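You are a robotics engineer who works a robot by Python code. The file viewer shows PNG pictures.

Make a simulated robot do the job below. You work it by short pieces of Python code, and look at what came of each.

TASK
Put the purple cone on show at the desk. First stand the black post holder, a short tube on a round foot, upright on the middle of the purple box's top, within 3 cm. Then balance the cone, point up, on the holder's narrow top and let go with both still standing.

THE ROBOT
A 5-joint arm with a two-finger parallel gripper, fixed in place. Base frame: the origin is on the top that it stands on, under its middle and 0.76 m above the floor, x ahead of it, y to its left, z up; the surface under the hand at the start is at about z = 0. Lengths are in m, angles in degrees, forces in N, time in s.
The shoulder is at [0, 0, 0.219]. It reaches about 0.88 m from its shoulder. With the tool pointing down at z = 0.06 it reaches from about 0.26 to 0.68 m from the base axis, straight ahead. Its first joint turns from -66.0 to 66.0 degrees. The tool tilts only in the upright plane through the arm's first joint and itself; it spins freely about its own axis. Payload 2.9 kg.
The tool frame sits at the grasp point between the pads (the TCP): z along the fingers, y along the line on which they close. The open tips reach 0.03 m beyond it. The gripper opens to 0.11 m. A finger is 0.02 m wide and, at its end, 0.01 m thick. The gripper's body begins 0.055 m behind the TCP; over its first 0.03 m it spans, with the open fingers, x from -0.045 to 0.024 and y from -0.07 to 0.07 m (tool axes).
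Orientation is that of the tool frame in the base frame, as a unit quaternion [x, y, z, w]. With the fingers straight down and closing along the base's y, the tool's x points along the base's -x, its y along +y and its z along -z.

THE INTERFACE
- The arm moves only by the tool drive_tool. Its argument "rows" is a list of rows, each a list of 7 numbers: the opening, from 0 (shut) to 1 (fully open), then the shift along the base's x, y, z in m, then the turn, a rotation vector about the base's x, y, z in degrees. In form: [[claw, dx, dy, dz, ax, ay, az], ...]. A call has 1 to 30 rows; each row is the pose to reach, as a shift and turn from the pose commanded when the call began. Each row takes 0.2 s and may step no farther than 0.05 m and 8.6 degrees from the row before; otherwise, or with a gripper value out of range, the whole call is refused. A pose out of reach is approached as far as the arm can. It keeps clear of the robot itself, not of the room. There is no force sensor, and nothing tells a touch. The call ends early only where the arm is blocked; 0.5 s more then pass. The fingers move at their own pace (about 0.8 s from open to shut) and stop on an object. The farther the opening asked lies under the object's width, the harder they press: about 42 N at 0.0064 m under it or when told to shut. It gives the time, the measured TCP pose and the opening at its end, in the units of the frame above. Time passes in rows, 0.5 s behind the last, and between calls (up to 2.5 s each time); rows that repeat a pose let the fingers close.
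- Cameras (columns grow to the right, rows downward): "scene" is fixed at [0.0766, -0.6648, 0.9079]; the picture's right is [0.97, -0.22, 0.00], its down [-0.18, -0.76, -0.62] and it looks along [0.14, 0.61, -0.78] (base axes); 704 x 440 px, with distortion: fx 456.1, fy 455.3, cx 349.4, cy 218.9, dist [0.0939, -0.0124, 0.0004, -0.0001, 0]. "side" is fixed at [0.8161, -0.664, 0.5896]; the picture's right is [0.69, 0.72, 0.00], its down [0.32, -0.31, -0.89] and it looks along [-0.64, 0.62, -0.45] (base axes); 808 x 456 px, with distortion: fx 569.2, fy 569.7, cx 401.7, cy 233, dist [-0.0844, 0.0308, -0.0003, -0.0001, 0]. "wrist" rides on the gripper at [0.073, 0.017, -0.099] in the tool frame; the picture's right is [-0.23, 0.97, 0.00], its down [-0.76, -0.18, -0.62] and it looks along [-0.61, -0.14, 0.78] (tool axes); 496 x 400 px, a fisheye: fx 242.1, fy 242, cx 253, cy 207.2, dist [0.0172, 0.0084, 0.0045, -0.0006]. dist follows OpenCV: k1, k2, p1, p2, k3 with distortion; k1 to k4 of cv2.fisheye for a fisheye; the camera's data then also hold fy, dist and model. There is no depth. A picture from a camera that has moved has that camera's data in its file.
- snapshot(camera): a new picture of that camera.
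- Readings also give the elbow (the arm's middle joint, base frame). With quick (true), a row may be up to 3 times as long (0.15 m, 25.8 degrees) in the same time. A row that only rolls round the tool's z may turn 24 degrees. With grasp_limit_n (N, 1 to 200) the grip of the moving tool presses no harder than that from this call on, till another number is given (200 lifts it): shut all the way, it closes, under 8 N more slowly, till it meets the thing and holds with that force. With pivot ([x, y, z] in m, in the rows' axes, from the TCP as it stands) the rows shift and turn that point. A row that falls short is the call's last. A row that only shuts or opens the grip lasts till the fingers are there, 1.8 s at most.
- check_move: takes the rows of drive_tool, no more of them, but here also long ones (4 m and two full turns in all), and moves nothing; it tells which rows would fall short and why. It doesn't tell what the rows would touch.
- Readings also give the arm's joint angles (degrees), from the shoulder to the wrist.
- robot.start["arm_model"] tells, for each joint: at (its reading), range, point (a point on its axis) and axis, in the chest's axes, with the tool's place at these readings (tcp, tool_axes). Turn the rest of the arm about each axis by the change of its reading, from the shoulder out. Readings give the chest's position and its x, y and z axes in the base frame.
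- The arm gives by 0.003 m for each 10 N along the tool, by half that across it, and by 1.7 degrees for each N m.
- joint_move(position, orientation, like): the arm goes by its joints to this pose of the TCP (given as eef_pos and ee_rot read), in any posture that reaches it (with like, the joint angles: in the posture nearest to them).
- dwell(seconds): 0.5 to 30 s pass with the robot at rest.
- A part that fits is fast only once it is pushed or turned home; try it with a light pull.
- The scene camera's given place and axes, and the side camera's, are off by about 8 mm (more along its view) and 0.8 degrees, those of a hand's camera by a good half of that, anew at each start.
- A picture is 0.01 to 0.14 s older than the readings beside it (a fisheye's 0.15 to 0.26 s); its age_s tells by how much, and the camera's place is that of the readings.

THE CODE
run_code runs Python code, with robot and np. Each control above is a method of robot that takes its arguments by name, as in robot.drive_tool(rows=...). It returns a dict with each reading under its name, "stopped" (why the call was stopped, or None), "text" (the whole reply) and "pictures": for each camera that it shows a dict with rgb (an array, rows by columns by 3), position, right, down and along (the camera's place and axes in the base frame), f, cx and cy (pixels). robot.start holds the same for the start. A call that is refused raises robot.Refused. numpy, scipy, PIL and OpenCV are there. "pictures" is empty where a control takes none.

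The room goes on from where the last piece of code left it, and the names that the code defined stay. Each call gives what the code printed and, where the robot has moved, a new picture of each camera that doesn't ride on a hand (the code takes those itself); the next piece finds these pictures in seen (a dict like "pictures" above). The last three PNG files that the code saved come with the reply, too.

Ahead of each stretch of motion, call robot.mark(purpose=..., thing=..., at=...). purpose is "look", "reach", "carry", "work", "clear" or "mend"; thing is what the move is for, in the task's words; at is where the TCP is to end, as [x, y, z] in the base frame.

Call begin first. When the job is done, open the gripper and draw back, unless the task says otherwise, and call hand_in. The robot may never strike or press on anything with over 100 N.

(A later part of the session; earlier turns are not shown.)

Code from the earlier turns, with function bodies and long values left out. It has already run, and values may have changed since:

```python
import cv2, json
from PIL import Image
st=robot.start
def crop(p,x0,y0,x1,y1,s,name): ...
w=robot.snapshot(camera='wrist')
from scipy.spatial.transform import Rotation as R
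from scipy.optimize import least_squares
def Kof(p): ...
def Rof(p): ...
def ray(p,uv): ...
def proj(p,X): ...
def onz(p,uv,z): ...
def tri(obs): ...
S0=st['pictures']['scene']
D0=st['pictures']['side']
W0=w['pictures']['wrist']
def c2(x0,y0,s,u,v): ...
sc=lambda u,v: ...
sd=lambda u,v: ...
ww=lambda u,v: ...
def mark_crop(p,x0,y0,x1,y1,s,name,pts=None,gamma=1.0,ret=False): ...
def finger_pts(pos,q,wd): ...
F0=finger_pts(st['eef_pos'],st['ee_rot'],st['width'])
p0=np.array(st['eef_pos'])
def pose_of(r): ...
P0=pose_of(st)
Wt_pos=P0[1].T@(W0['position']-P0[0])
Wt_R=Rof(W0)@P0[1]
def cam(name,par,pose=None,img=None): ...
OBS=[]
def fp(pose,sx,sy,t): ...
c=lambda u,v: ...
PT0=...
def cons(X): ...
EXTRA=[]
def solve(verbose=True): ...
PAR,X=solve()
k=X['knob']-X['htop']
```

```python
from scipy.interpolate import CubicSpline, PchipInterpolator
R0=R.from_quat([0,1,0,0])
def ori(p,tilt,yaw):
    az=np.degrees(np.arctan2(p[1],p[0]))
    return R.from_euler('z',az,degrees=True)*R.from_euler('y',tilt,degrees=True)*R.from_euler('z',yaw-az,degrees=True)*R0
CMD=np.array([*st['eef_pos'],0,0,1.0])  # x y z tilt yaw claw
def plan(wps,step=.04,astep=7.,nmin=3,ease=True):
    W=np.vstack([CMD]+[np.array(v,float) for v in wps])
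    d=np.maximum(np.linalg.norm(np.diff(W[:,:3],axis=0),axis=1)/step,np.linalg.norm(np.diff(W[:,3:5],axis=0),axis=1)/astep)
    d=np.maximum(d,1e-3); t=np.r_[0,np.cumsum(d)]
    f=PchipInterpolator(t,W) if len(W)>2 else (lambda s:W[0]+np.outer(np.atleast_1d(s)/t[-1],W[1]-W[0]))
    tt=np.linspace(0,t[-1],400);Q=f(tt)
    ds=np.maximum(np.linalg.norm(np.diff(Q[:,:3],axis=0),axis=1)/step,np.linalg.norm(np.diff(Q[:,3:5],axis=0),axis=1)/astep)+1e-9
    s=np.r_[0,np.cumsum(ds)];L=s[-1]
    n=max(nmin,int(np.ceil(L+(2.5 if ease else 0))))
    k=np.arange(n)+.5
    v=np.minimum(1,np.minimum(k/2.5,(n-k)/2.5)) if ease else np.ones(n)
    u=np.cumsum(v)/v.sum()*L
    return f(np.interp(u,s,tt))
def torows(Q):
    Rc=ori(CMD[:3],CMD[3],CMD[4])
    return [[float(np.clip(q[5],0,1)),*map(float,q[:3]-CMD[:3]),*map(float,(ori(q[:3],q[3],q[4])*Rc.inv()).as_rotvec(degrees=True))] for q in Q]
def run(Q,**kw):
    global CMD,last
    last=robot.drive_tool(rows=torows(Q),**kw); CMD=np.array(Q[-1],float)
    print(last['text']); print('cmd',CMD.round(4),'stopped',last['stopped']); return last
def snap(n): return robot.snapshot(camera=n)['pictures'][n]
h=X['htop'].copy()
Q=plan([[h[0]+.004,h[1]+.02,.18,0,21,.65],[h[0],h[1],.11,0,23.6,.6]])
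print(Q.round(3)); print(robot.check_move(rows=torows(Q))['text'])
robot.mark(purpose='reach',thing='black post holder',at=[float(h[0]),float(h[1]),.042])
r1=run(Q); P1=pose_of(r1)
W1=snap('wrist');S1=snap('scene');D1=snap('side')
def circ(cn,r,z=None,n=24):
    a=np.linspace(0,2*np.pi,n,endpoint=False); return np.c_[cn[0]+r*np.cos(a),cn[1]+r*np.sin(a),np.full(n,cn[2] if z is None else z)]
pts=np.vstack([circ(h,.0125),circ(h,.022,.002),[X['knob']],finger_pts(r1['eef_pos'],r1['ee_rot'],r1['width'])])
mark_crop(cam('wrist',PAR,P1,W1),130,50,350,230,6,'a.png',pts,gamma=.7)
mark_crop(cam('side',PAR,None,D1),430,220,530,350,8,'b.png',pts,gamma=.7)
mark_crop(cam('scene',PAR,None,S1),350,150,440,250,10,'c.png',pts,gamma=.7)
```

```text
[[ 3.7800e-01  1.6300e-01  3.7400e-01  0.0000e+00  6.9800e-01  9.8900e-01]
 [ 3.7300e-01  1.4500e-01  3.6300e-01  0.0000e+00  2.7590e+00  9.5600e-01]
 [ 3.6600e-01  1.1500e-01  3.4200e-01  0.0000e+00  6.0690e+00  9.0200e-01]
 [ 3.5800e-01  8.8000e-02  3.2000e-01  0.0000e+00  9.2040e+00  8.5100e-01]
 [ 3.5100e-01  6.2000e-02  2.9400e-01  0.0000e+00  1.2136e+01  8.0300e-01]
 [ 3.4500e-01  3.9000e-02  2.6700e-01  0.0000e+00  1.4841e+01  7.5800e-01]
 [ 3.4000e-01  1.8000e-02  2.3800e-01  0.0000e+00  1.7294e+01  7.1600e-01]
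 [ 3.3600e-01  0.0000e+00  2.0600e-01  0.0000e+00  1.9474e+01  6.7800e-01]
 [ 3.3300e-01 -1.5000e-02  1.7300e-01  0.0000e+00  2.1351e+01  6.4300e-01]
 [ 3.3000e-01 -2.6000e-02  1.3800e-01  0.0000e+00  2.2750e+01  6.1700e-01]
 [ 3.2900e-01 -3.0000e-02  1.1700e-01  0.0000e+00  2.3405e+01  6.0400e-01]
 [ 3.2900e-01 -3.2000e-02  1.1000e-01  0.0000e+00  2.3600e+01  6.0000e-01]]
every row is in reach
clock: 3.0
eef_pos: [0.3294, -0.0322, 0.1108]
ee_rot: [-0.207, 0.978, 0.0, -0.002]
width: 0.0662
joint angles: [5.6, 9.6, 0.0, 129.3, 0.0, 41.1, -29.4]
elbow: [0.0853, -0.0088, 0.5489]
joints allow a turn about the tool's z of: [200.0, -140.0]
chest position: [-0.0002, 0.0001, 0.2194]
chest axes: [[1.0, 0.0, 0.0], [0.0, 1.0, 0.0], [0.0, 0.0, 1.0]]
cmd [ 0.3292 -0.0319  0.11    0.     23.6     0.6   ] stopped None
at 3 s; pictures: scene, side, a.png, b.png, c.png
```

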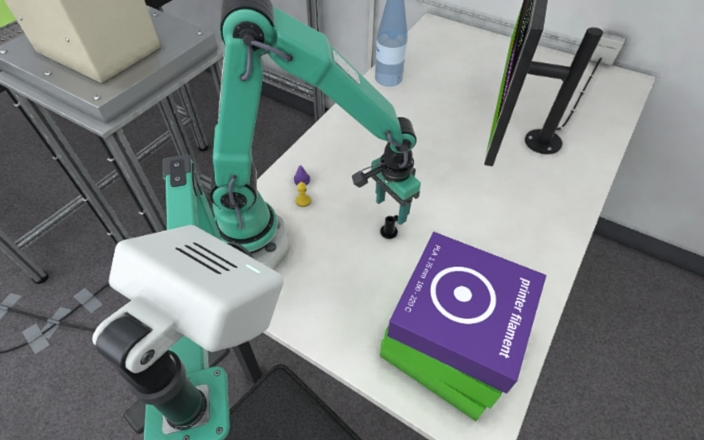

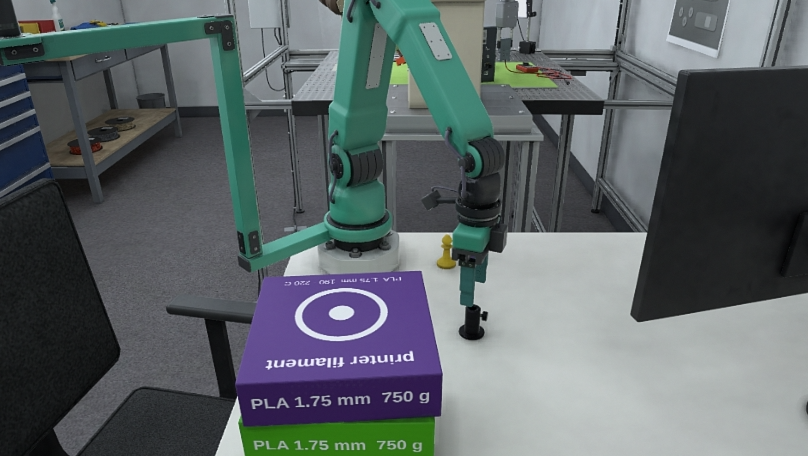

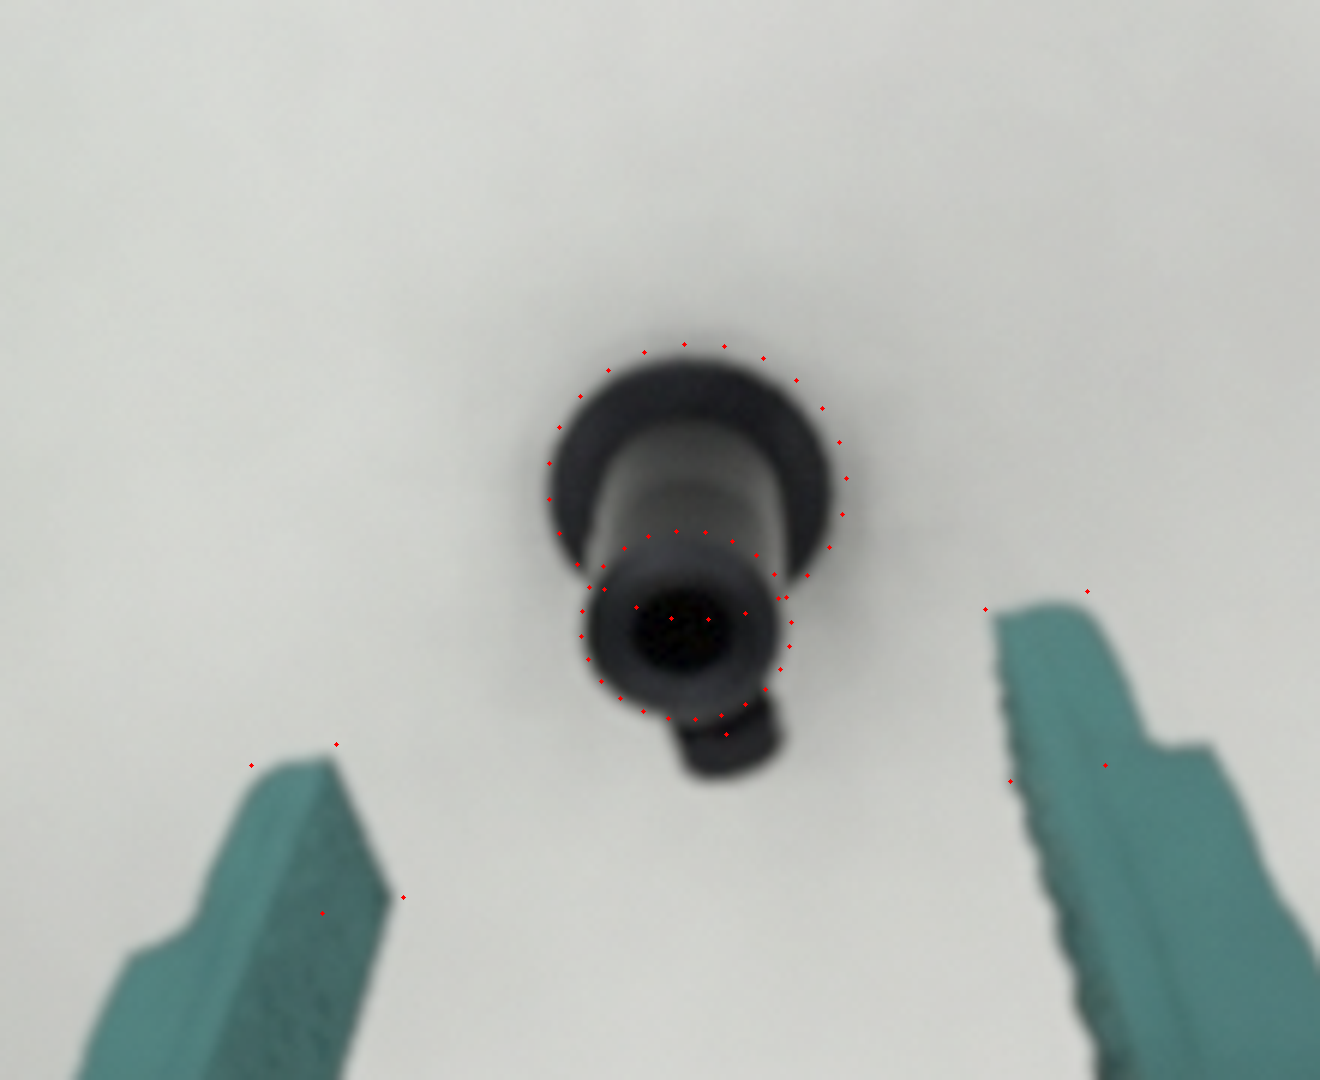

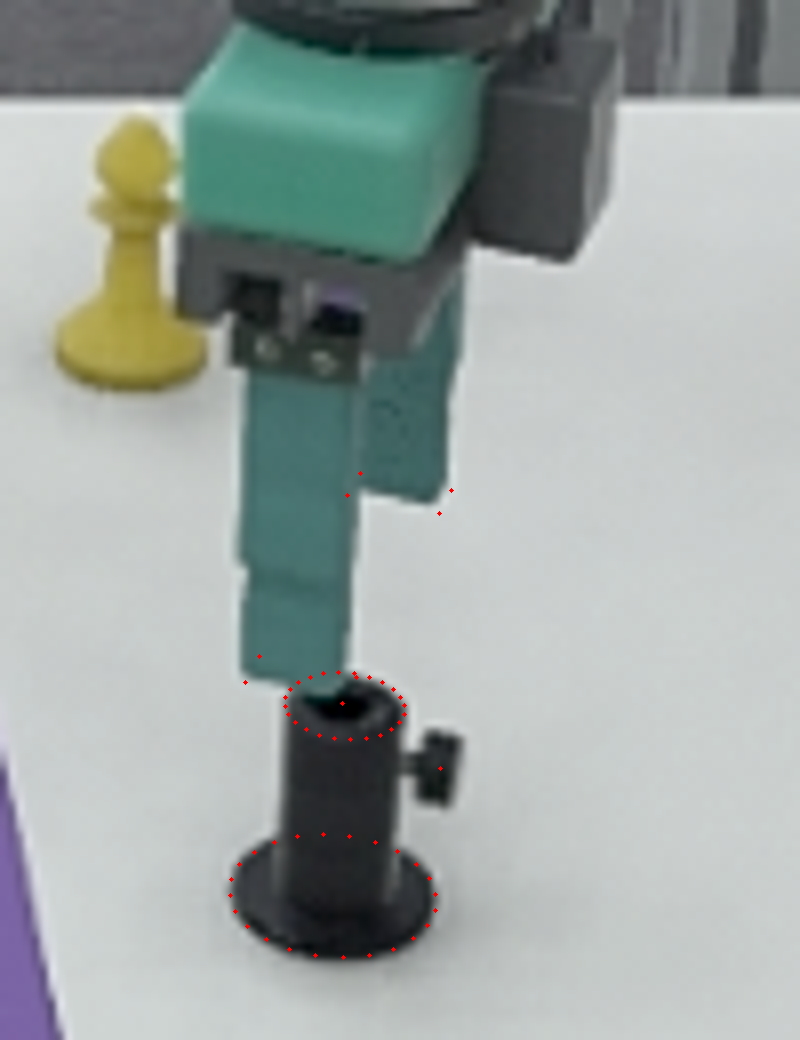

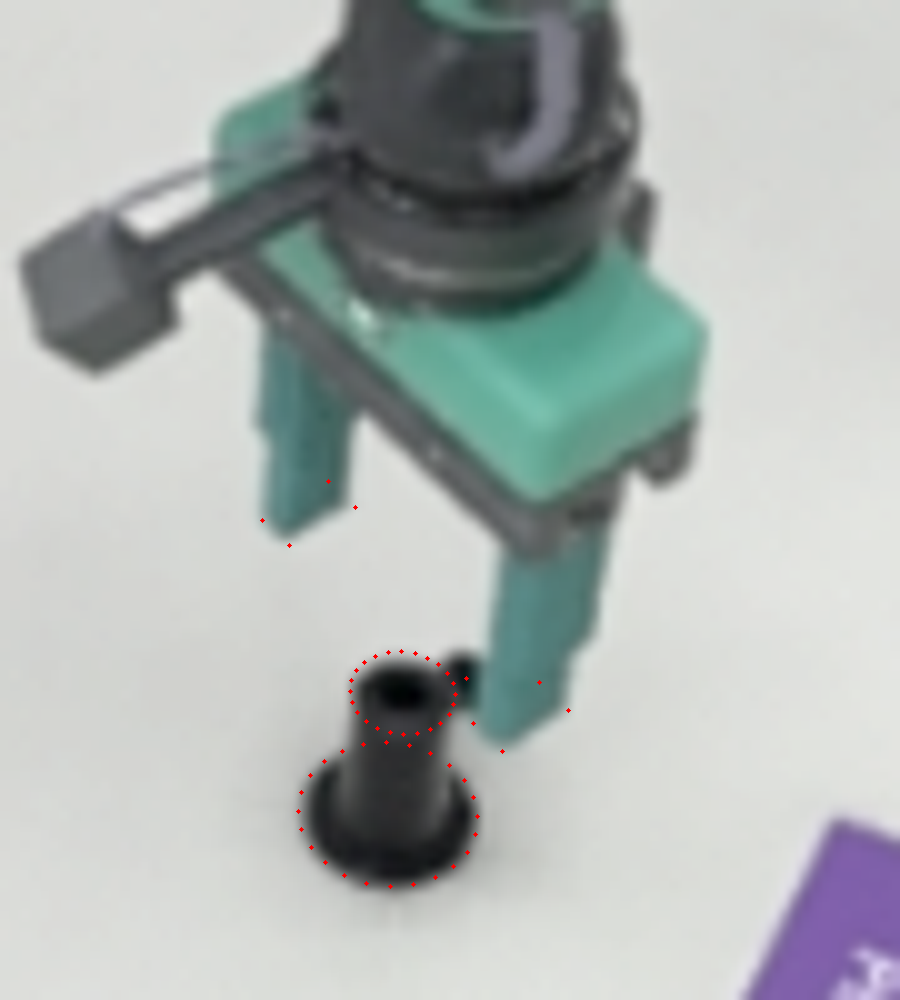

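```python
c=lambda u,v:c2(130,50,6,u,v)
for (sx,sy),uv in {(1,-1):(331,759),(-1,-1):(393,898),(1,1):(993,615)}.items(): OBS.append(('wrist',P1,fp(P1,sx,sy,0),c(*uv),0.6))
OBS.append(('wrist',P1,'htop',c(683,630),.5));OBS.append(('wrist',P1,'hfoot',c(690,490),.7))
c=lambda u,v:c2(430,220,8,u,v)
for (sx,sy,t),uv in {(-1,1,0):(436,505),(1,-1,.009):(241,676)}.items(): OBS.append(('side',None,fp(P1,sx,sy,t),c(*uv),0.7))
c=lambda u,v:c2(350,150,10,u,v)
for (sx,sy,t),uv in {(1,1,0):(285,542),(-1,1,0):(347,505),(1,-1,.009):(503,750),(-1,-1,.009):(566,710)}.items(): OBS.append(('scene',None,fp(P1,sx,sy,t),c(*uv),0.7))
PAR,X=solve()
h=X['htop'].copy()
robot.mark(purpose='reach',thing='black post holder',at=[float(h[0]),float(h[1]),.042])
Q=plan([[h[0],h[1],.042,0,23.6,.45]],step=.03)
Q=np.vstack([Q,[*Q[-1,:5],0]])
r2=run(Q,grasp_limit_n=20); P2=pose_of(r2)
W2=snap('wrist');S2=snap('scene');D2=snap('side')
pts=np.vstack([circ(h,.012),circ(h,.021,.002),[X['knob']]])
mark_crop(cam('wrist',PAR,P2,W2),130,80,380,300,5,'a.png',pts,gamma=.7)
mark_crop(cam('side',PAR,None,D2),430,220,530,350,8,'b.png',pts,gamma=.7)
```

```text
cost 19.228722339577242
scene [ 0.0023  0.0043 -0.003 ] [ 0.39 -0.4   0.06]
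side [ 0.0002 -0.0041 -0.0041] [-0.28 -0.11 -0.39]
wrist [-0.0003  0.0065  0.004 ] [ 0.09 -0.21  0.26]
tip 0.02902238581079592 0.009459193984785164
A [ 0.3588 -0.1892  0.1991] [0.0009 0.001  0.0013]
B [ 0.5189 -0.3232  0.1992] [0.0011 0.0011 0.0013]
C [ 0.3851 -0.4833  0.199 ] [0.0015 0.0011 0.0013]
D [ 0.2248 -0.3495  0.1991] [0.0012 0.001  0.0013]
dot [ 0.3618 -0.3278  0.1993] [0.0012 0.001  0.0013]
Cb [ 0.385  -0.4835  0.1406] [0.0015 0.0011 0.0015]
Db [ 0.2247 -0.3495  0.1405] [0.0012 0.0011 0.0015]
Bb [ 0.5188 -0.3232  0.1405] [0.0012 0.0011 0.0014]
G [ 0.3793 -0.1911  0.    ] [0.002  0.0027 0.001 ]
htop [ 0.3297 -0.0321  0.0503] [0.0005 0.0004 0.0011]
hfoot [ 0.3298 -0.0321  0.0023] [0.0005 0.0004 0.0008]
ctip [0.1508 0.1876 0.0536] [0.0012 0.0018 0.0015]
cbase [0.1508 0.1876 0.0038] [0.0012 0.0018 0.0012]
ptip [0.142  0.1135 0.0697] [0.0011 0.0016 0.0015]
pbase [0.142  0.1135 0.0026] [0.0011 0.0016 0.0012]
knob [ 0.3491 -0.0233  0.0399] [0.001  0.0016 0.0017]
[('wrist', 'dot', array([-0.1, -1.1])), ('wrist', (1, 1, 0), array([-1. ,  0.4]))]
clock: 5.9
eef_pos: [0.3305, -0.0318, 0.0421]
ee_rot: [-0.207, 0.978, 0.001, -0.002]
width: 0.0254
joint angles: [5.6, 20.2, 0.0, 131.4, 0.0, 28.6, -29.4]
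elbow: [0.1468, -0.0146, 0.5254]
joints allow a turn about the tool's z of: [200.0, -140.0]
chest position: [-0.0002, 0.0001, 0.2194]
chest axes: [[1.0, 0.0, 0.0], [0.0, 1.0, 0.0], [0.0, 0.0, 1.0]]
cmd [ 0.3297 -0.0321  0.042   0.     23.6     0.    ] stopped None
at 6 s; pictures: scene, side, a.png, b.png
```

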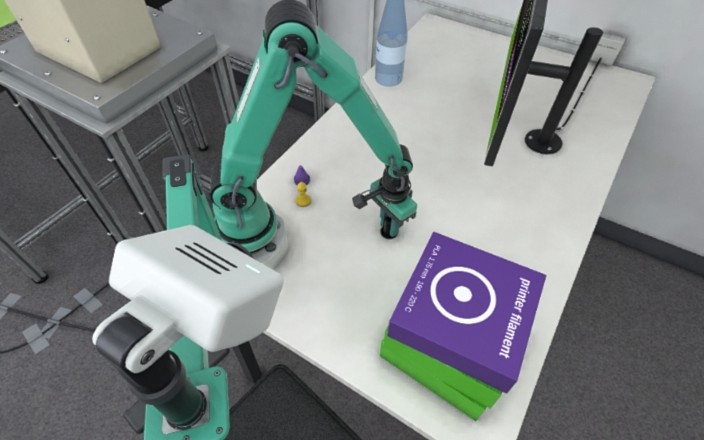

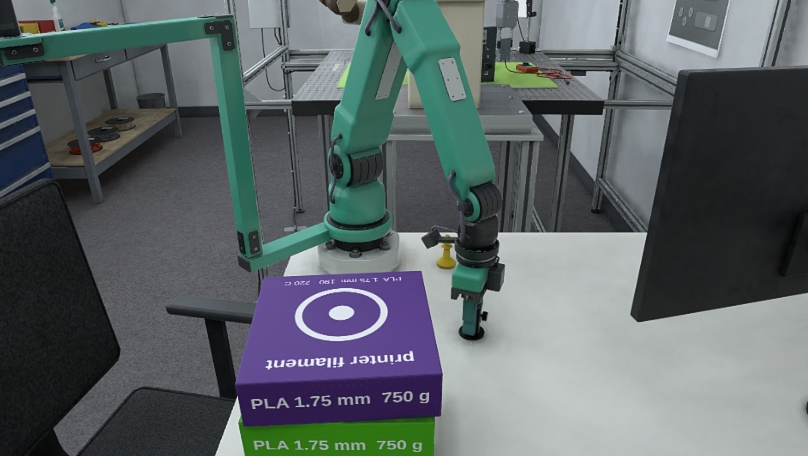

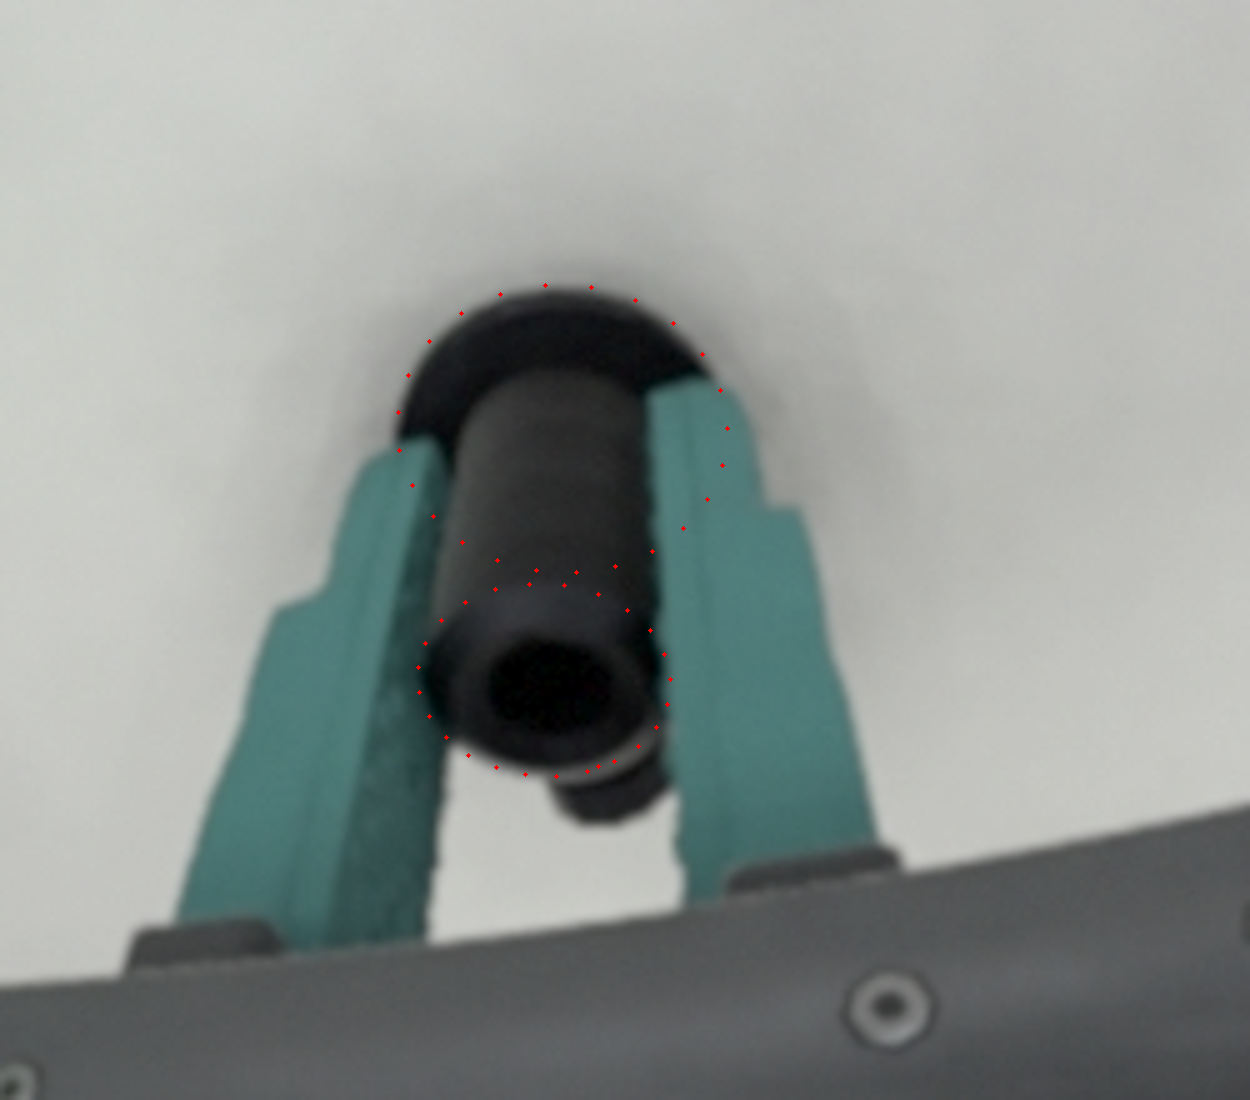

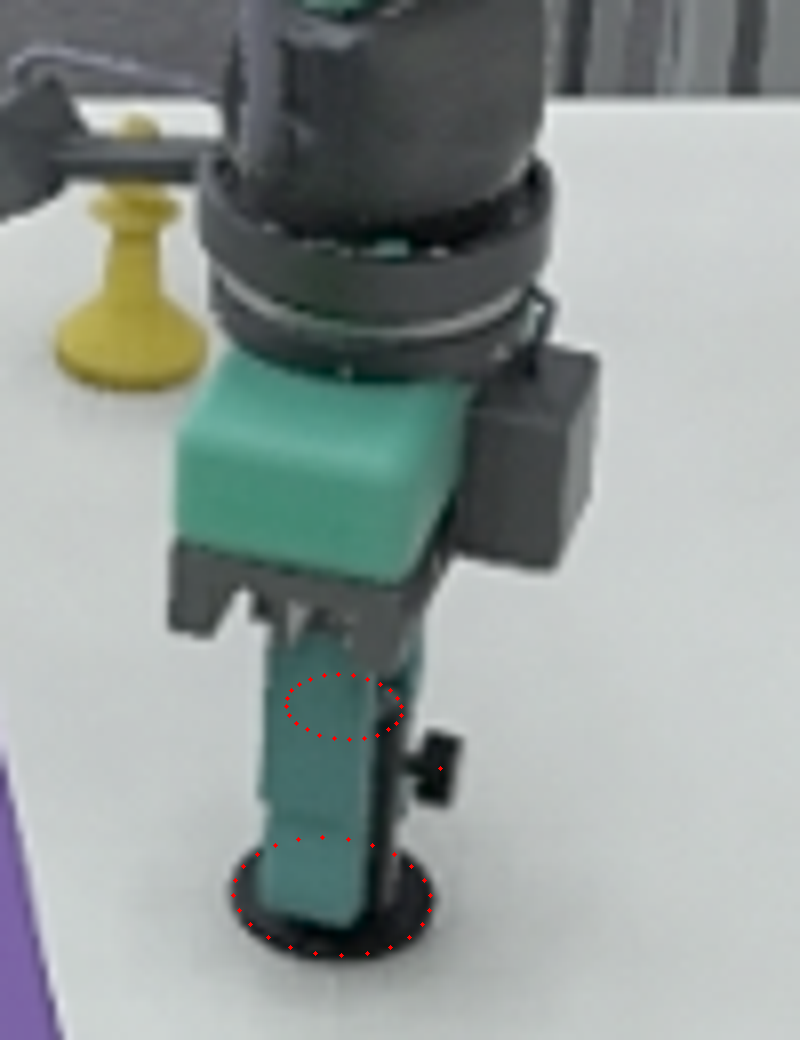

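```python
mid=(X['A']+X['B']+X['C']+X['D'])/4; print(mid)
azb=np.degrees(np.arctan2(mid[1],mid[0]))
Q=plan([[h[0]+.001,h[1]-.003,.12,0,18,0],[.345,-.085,.255,0,-2,0],[.365,-.21,.305,0,-26,0],[mid[0],mid[1]+.015,.288,0,azb+2,0],[mid[0],mid[1],.262,0,azb,0]])
np.set_printoptions(suppress=True,linewidth=150)
print(Q.round(3)); ck=robot.check_move(rows=torows(Q))['text'];print(ck)
assert 'every row' in ck
robot.mark(purpose='carry',thing='black post holder',at=[float(mid[0]),float(mid[1]),float(mid[2]+.042)])
r3=run(Q); P3=pose_of(r3)
W3=snap('wrist');S3=snap('scene');D3=snap('side')
hb=P3[0]+[0,0,-.04]
pts=np.vstack([circ(hb,.021),[X[k] for k in ['A','B','C','D','dot']],finger_pts(r3['eef_pos'],r3['ee_rot'],r3['width'])])
mark_crop(cam('wrist',PAR,P3,W3),0,0,496,300,3,'a.png',pts,gamma=.8)
mark_crop(cam('side',PAR,None,D3),280,220,410,350,8,'b.png',pts,gamma=.7)
mark_crop(cam('scene',PAR,None,S3),420,240,520,340,10,'c.png',pts,gamma=.7)
```

```text
[ 0.37189145 -0.33631779  0.19910811]
[[  0.33   -0.032   0.05    0.     23.223   0.   ]
 [  0.33   -0.033   0.072   0.     21.872   0.   ]
 [  0.331  -0.034   0.11    0.     18.928   0.   ]
 [  0.332  -0.039   0.147   0.     15.188   0.   ]
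 [  0.335  -0.048   0.184   0.     10.763   0.   ]
 [  0.339  -0.062   0.219   0.      5.604   0.   ]
 [  0.344  -0.081   0.25    0.     -0.65    0.   ]
 [  0.349  -0.106   0.271   0.     -7.255   0.   ]
 [  0.355  -0.138   0.288   0.    -13.834   0.   ]
 [  0.361  -0.173   0.3     0.    -20.12    0.   ]
 [  0.365  -0.211   0.305   0.    -26.085   0.   ]
 [  0.368  -0.248   0.303   0.    -31.229   0.   ]
 [  0.371  -0.285   0.298   0.    -35.769   0.   ]
 [  0.372  -0.322   0.288   0.    -40.163   0.   ]
 [  0.372  -0.334   0.269   0.    -41.748   0.   ]
 [  0.372  -0.336   0.262   0.    -42.124   0.   ]]
every row is in reach
clock: 9.7
eef_pos: [0.3701, -0.339, 0.2621]
ee_rot: [0.358, 0.934, 0.001, -0.001]
width: 0.0
joint angles: [42.4, 24.1, 0.0, 80.0, 0.0, 76.1, -0.4]
elbow: [0.1243, -0.1101, 0.5178]
joints allow a turn about the tool's z of: [170.0, -170.0]
chest position: [-0.0002, 0.0001, 0.2194]
chest axes: [[1.0, 0.0, 0.0], [0.0, 1.0, 0.0], [0.0, 0.0, 1.0]]
cmd [  0.3719  -0.3363   0.262    0.     -42.1244   0.    ] stopped None
at 10 s; pictures: scene, side, a.png, b.png, c.png
```

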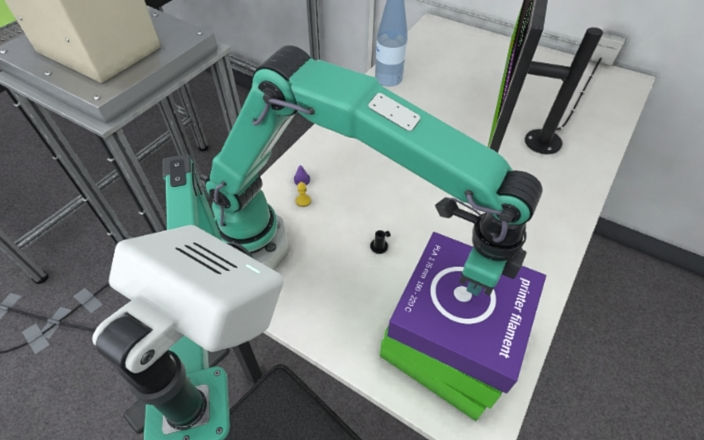

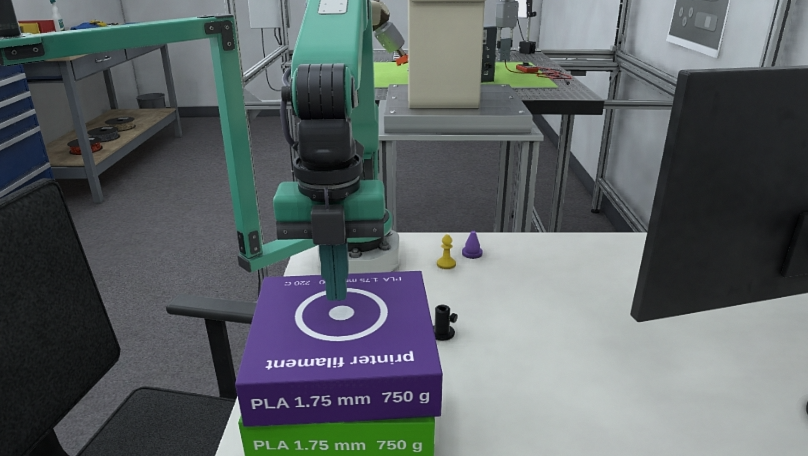

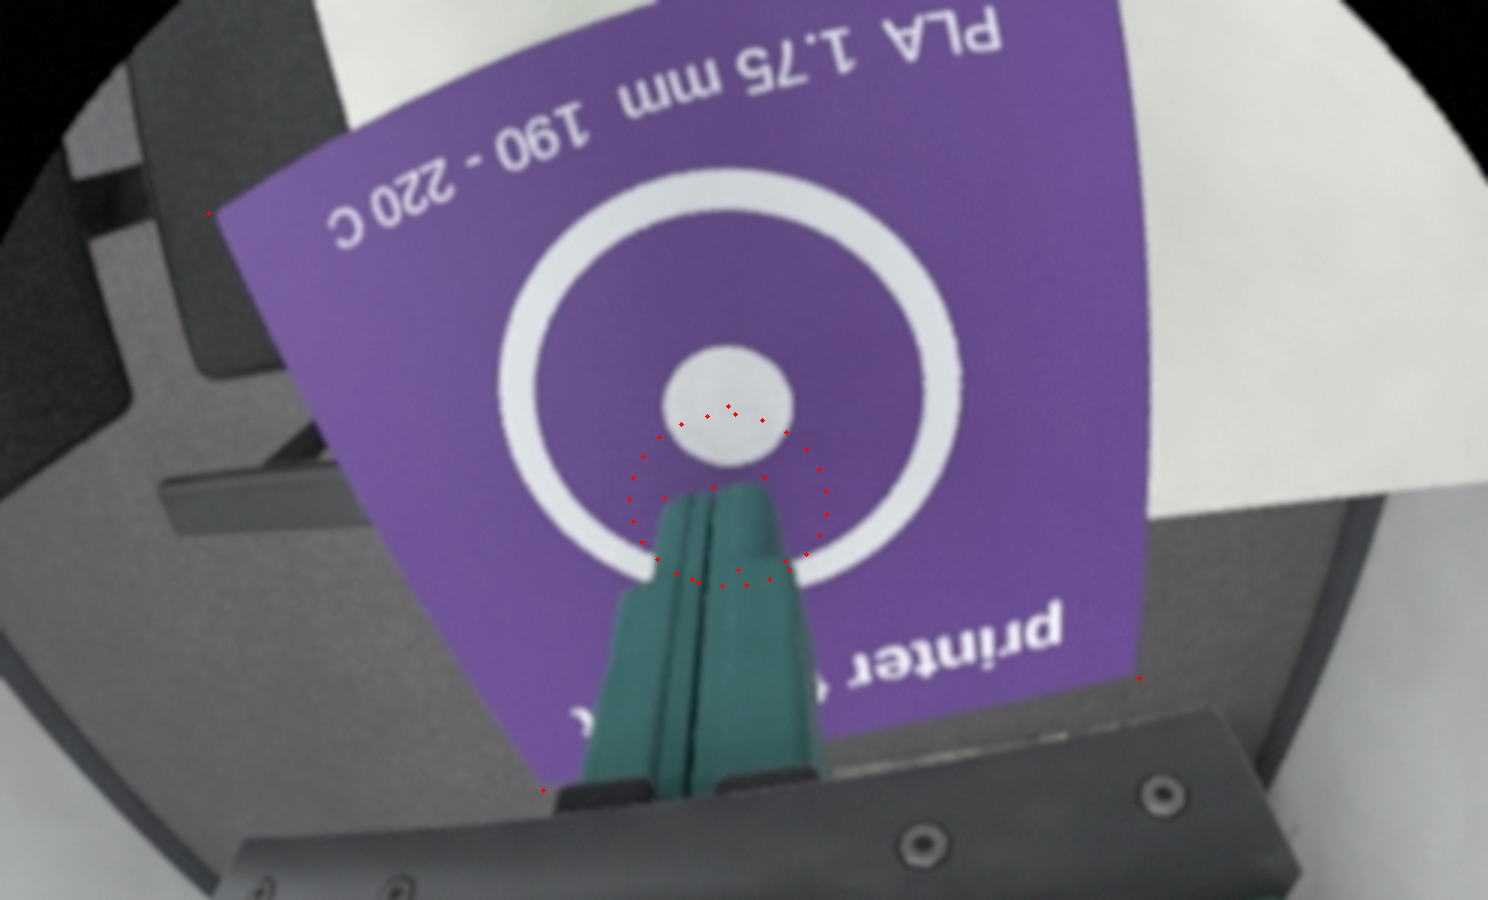

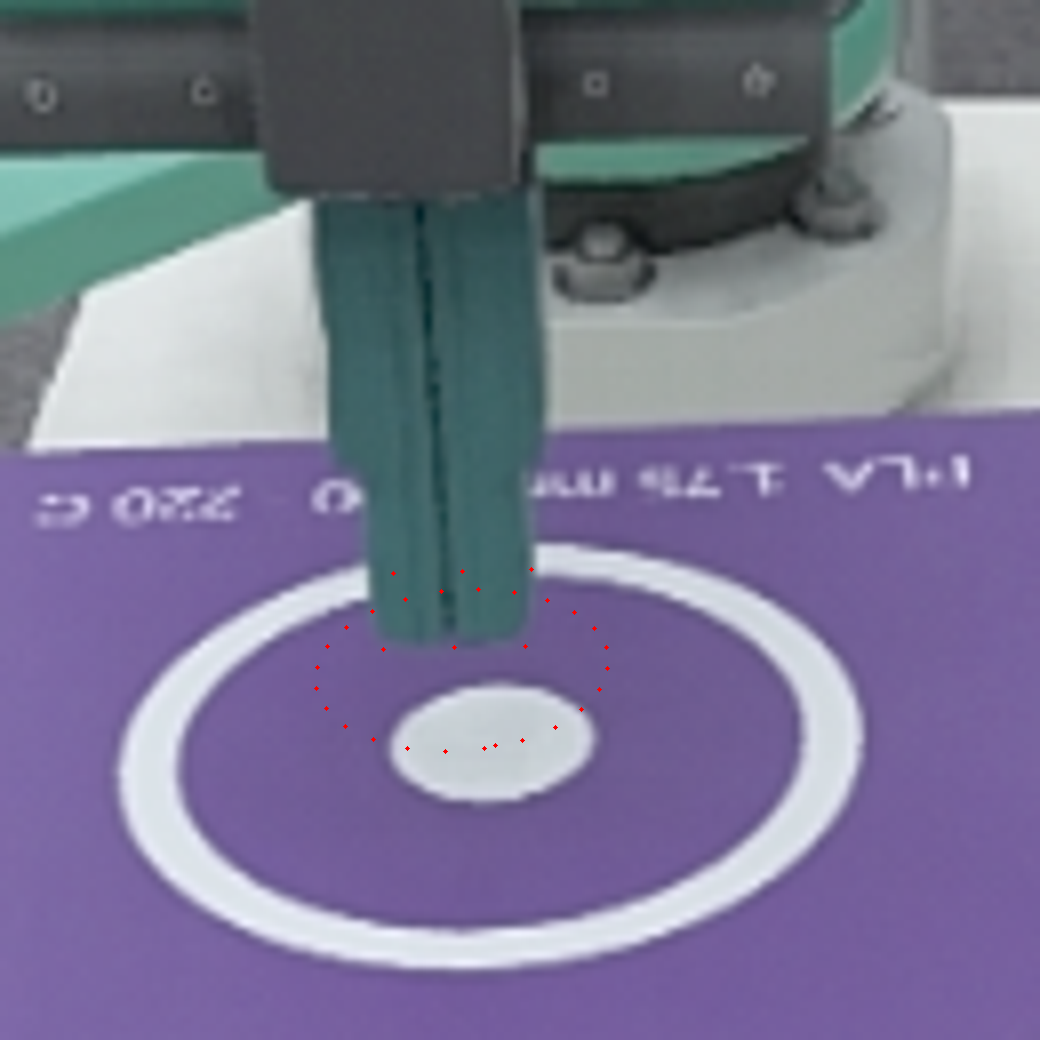

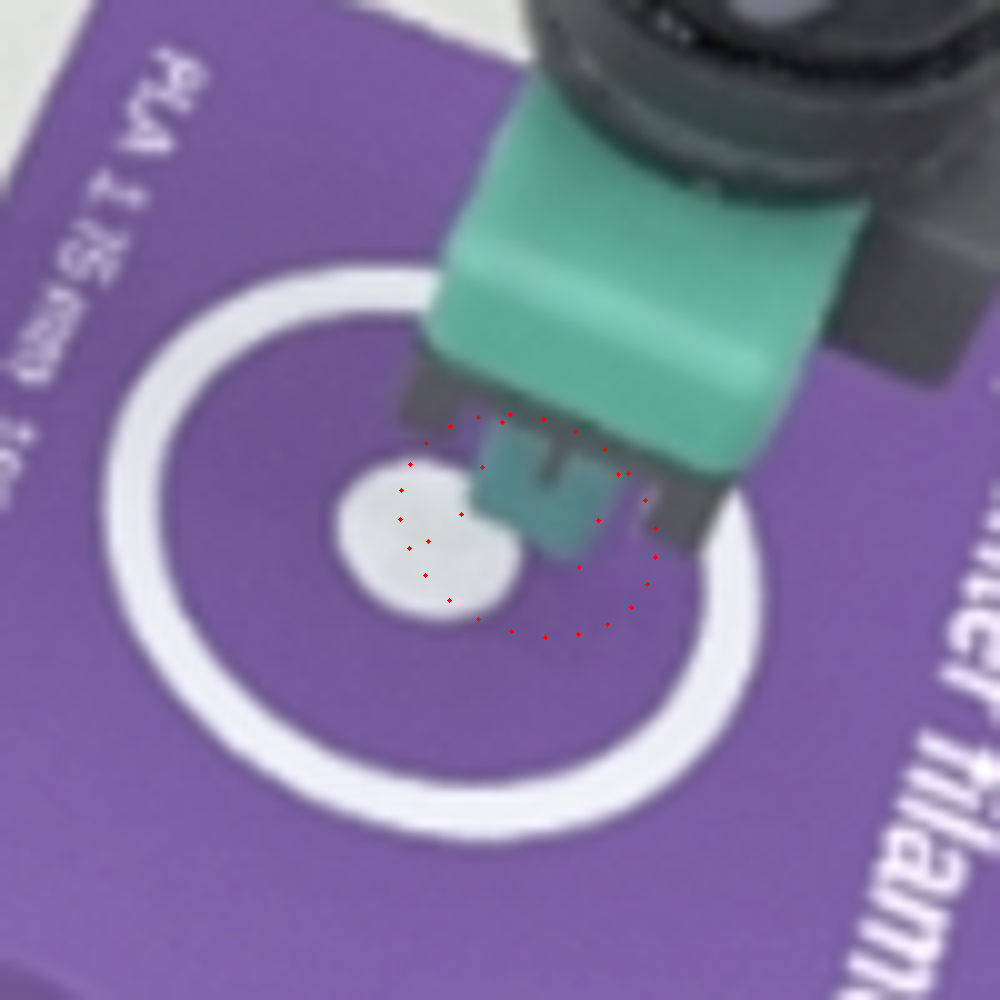

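```python
mark_crop(S3,355,205,415,265,14,'a.png',gamma=.6)
mark_crop(D3,420,290,500,355,14,'b.png',gamma=.6)
# did anything else move?
for a,b,n in((S0,S3,'scene'),(D0,D3,'side')):
    d=np.abs(cv2.GaussianBlur(a['rgb'],(3,3),0).astype(int)-cv2.GaussianBlur(b['rgb'],(3,3),0)).max(2)
    if n=='scene': d1=d
    else: d2=d
im=np.zeros((896,808),np.uint8);im[:440,:704]=np.clip(d1*4,0,255);im[440:]=np.clip(d2*4,0,255)
Image.fromarray(im).save('c.png')
print(robot.snapshot(camera='side').keys())
```

```text
dict_keys(['stopped', 'text', 'taken', 'pictures'])
at 10 s; pictures: a.png, b.png, c.png
```

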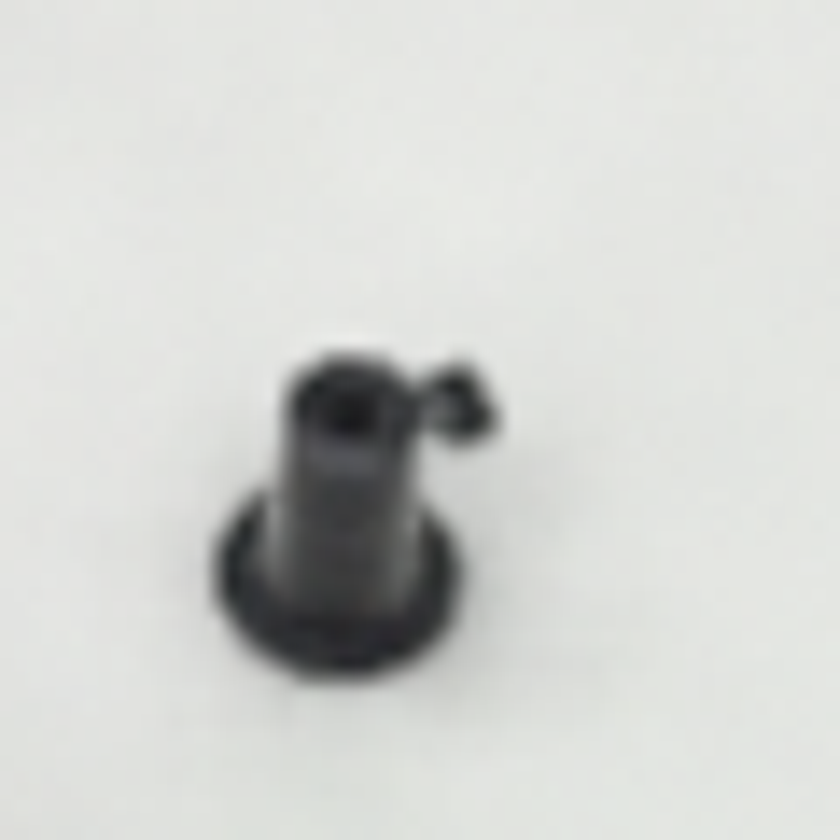

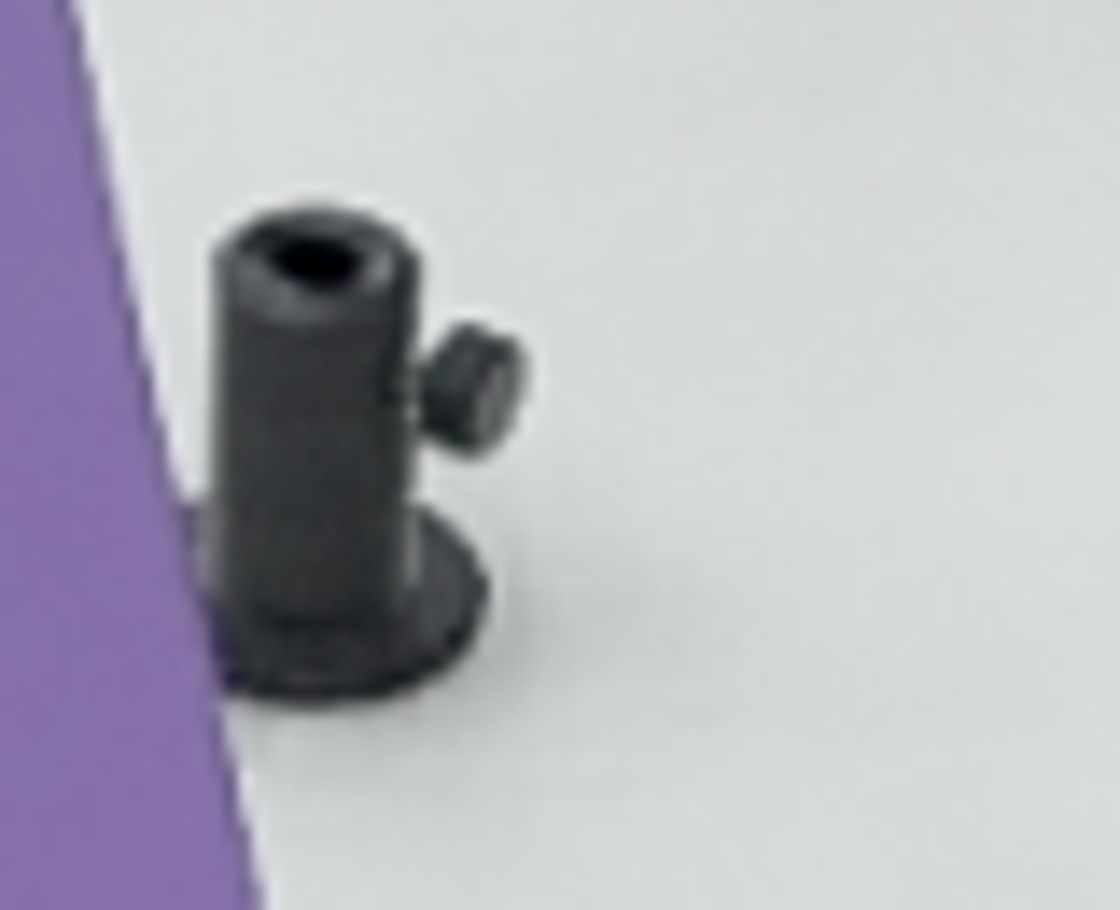

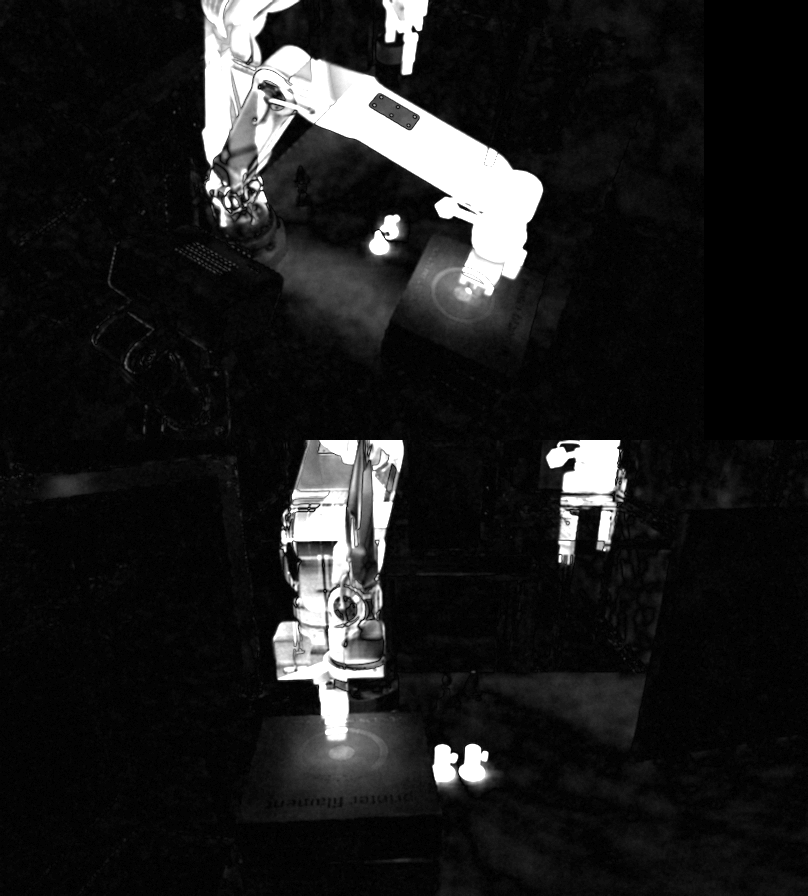

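```python
c=lambda u,v:c2(0,0,3,u,v)
for k,uv in dict(D=(215,213),B=(1136,674),dot=(728,406)).items(): OBS.append(('wrist',P3,k,c(*uv),0.5))
c=lambda u,v:c2(355,205,14,u,v)
for k,uv in dict(htop2=(352,408),hfoot2=(338,580),knob2=(460,405)).items(): OBS.append(('scene',None,k,c(*uv),0.5))
c=lambda u,v:c2(420,290,14,u,v)
for k,uv in dict(htop2=(318,262),hfoot2=(310,595),knob2=(474,392)).items(): OBS.append(('side',None,k,c(*uv),0.5))
c=lambda u,v:c2(280,220,8,u,v)
OBS.append(('side',None,fp(P3,-1,1,0),c(450,643),.7))
OBS.append(('wrist',P2,'htop',c2(130,80,5,548,686),1.0))
PT0.update(htop2=[.3,-.07,.05],hfoot2=[.3,-.07,.002],knob2=[.32,-.07,.04])
EXTRA.append(lambda X:np.r_[(X['htop2']-X['hfoot2'])[:2]/.0003,(X['htop2'][2]-X['htop'][2])/.0003,(X['hfoot2'][2]-X['hfoot'][2])/.0003,(X['knob2'][2]-X['knob'][2])/.0003])
PAR,X=solve()
k=X['knob2']-X['htop2'];print('knob az',np.degrees(np.arctan2(k[1],k[0])),k)
h2=X['htop2'].copy()
e=(X['A']-X['D'])[:2];e/=np.linalg.norm(e);n=np.array([-e[1],e[0]]);print('dist to box face',np.dot(h2[:2]-X['A'][:2],n),n)
```

```text
cost 24.08981453768689
scene [ 0.0033  0.0029 -0.0054] [ 0.25 -0.34  0.08]
side [-0.0003 -0.0041 -0.0055] [-0.34 -0.15 -0.35]
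wrist [-0.      0.0063  0.0033] [ 0.06 -0.33  0.23]
tip 0.02886279898466653 0.009506882209366314
A [ 0.359  -0.1893  0.1986] [0.0006 0.0005 0.001 ]
B [ 0.5186 -0.323   0.1986] [0.0007 0.0005 0.0011]
C [ 0.3852 -0.4829  0.1985] [0.0007 0.0006 0.0011]
D [ 0.2254 -0.3492  0.1985] [0.0005 0.0005 0.001 ]
dot [ 0.3619 -0.328   0.1988] [0.0004 0.0004 0.0011]
Cb [ 0.3852 -0.4831  0.1401] [0.0007 0.0007 0.0012]
Db [ 0.2253 -0.3492  0.1401] [0.0007 0.0006 0.0013]
Bb [ 0.5186 -0.3229  0.1401] [0.0007 0.0006 0.0012]
G [ 0.3792 -0.1904 -0.    ] [0.0019 0.0025 0.001 ]
htop [ 0.3297 -0.0319  0.0504] [0.0005 0.0003 0.001 ]
hfoot [ 0.3298 -0.0319  0.0021] [0.0005 0.0004 0.0008]
ctip [0.1508 0.188  0.0538] [0.0011 0.0017 0.0015]
cbase [0.1508 0.1881 0.004 ] [0.0011 0.0017 0.0012]
ptip [0.1422 0.1139 0.0698] [0.0011 0.0015 0.0014]
pbase [0.1422 0.1139 0.0027] [0.0011 0.0015 0.0011]
knob [ 0.349  -0.0228  0.0396] [0.001  0.0013 0.0013]
htop2 [ 0.2952 -0.0687  0.0504] [0.0007 0.0008 0.001 ]
hfoot2 [ 0.2952 -0.0687  0.0021] [0.0008 0.0009 0.0008]
knob2 [ 0.3158 -0.0639  0.0396] [0.001  0.0013 0.0013]
[('wrist', 'dot', array([-0.1, -1.1])), ('wrist', (-1, -1, 0), array([1. , 0.1])), ('wrist', (1, 1, 0), array([-1.2,  0.4]))]
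knob az 13.165604088279096 [ 0.02059152  0.00481666 -0.01083106]
dist to box face 0.12628725788190048 [-0.76746142  0.64109514]
at 10 s; pictures: none, as the robot has not moved
```

```python
Q=plan([[.362,-.30,.28,0,-37,.3],[.32,-.17,.275,0,-12,.6],[h2[0]+.002,h2[1]-.012,.19,0,8,.6],[h2[0],h2[1],.10,0,13,.6]])
print(Q.round(3)); ck=robot.check_move(rows=torows(Q))['text'];print(ck)
assert 'every row' in ck
robot.mark(purpose='mend',thing='black post holder',at=[float(h2[0]),float(h2[1]),.04])
r4=run(Q,grasp_limit_n=200); P4=pose_of(r4)
W4=snap('wrist')
pts=np.vstack([circ(h2,.0125),circ(h2,.021,.002),[X['knob2']]])
mark_crop(cam('wrist',PAR,P4,W4),130,50,350,230,6,'a.png',pts,gamma=.7)
```

```text
[[  0.37   -0.33    0.266   0.    -41.298   0.062]
 [  0.365  -0.31    0.278   0.    -38.596   0.239]
 [  0.354  -0.274   0.28    0.    -32.546   0.398]
 [  0.342  -0.237   0.279   0.    -25.782   0.505]
 [  0.33   -0.204   0.277   0.    -18.984   0.573]
 [  0.32   -0.171   0.275   0.    -12.186   0.6  ]
 [  0.311  -0.138   0.262   0.     -5.394   0.6  ]
 [  0.304  -0.11    0.237   0.      0.799   0.6  ]
 [  0.299  -0.087   0.206   0.      6.064   0.6  ]
 [  0.296  -0.076   0.169   0.      9.825   0.6  ]
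 [  0.295  -0.07    0.131   0.     12.175   0.6  ]
 [  0.295  -0.069   0.108   0.     12.889   0.6  ]
 [  0.295  -0.069   0.1     0.     13.      0.6  ]]
every row is in reach
clock: 12.8
eef_pos: [0.296, -0.0694, 0.1011]
ee_rot: [-0.114, 0.993, -0.001, 0.0]
width: 0.0657
joint angles: [13.2, 7.4, 0.0, 134.8, 0.0, 37.8, -26.4]
elbow: [0.0693, -0.0158, 0.5511]
joints allow a turn about the tool's z of: [190.0, -140.0]
chest position: [-0.0002, 0.0001, 0.2194]
chest axes: [[1.0, 0.0, 0.0], [0.0, 1.0, 0.0], [0.0, 0.0, 1.0]]
cmd [ 0.2952 -0.0687  0.1     0.     13.      0.6   ] stopped None
at 13 s; pictures: scene, side, a.png
```

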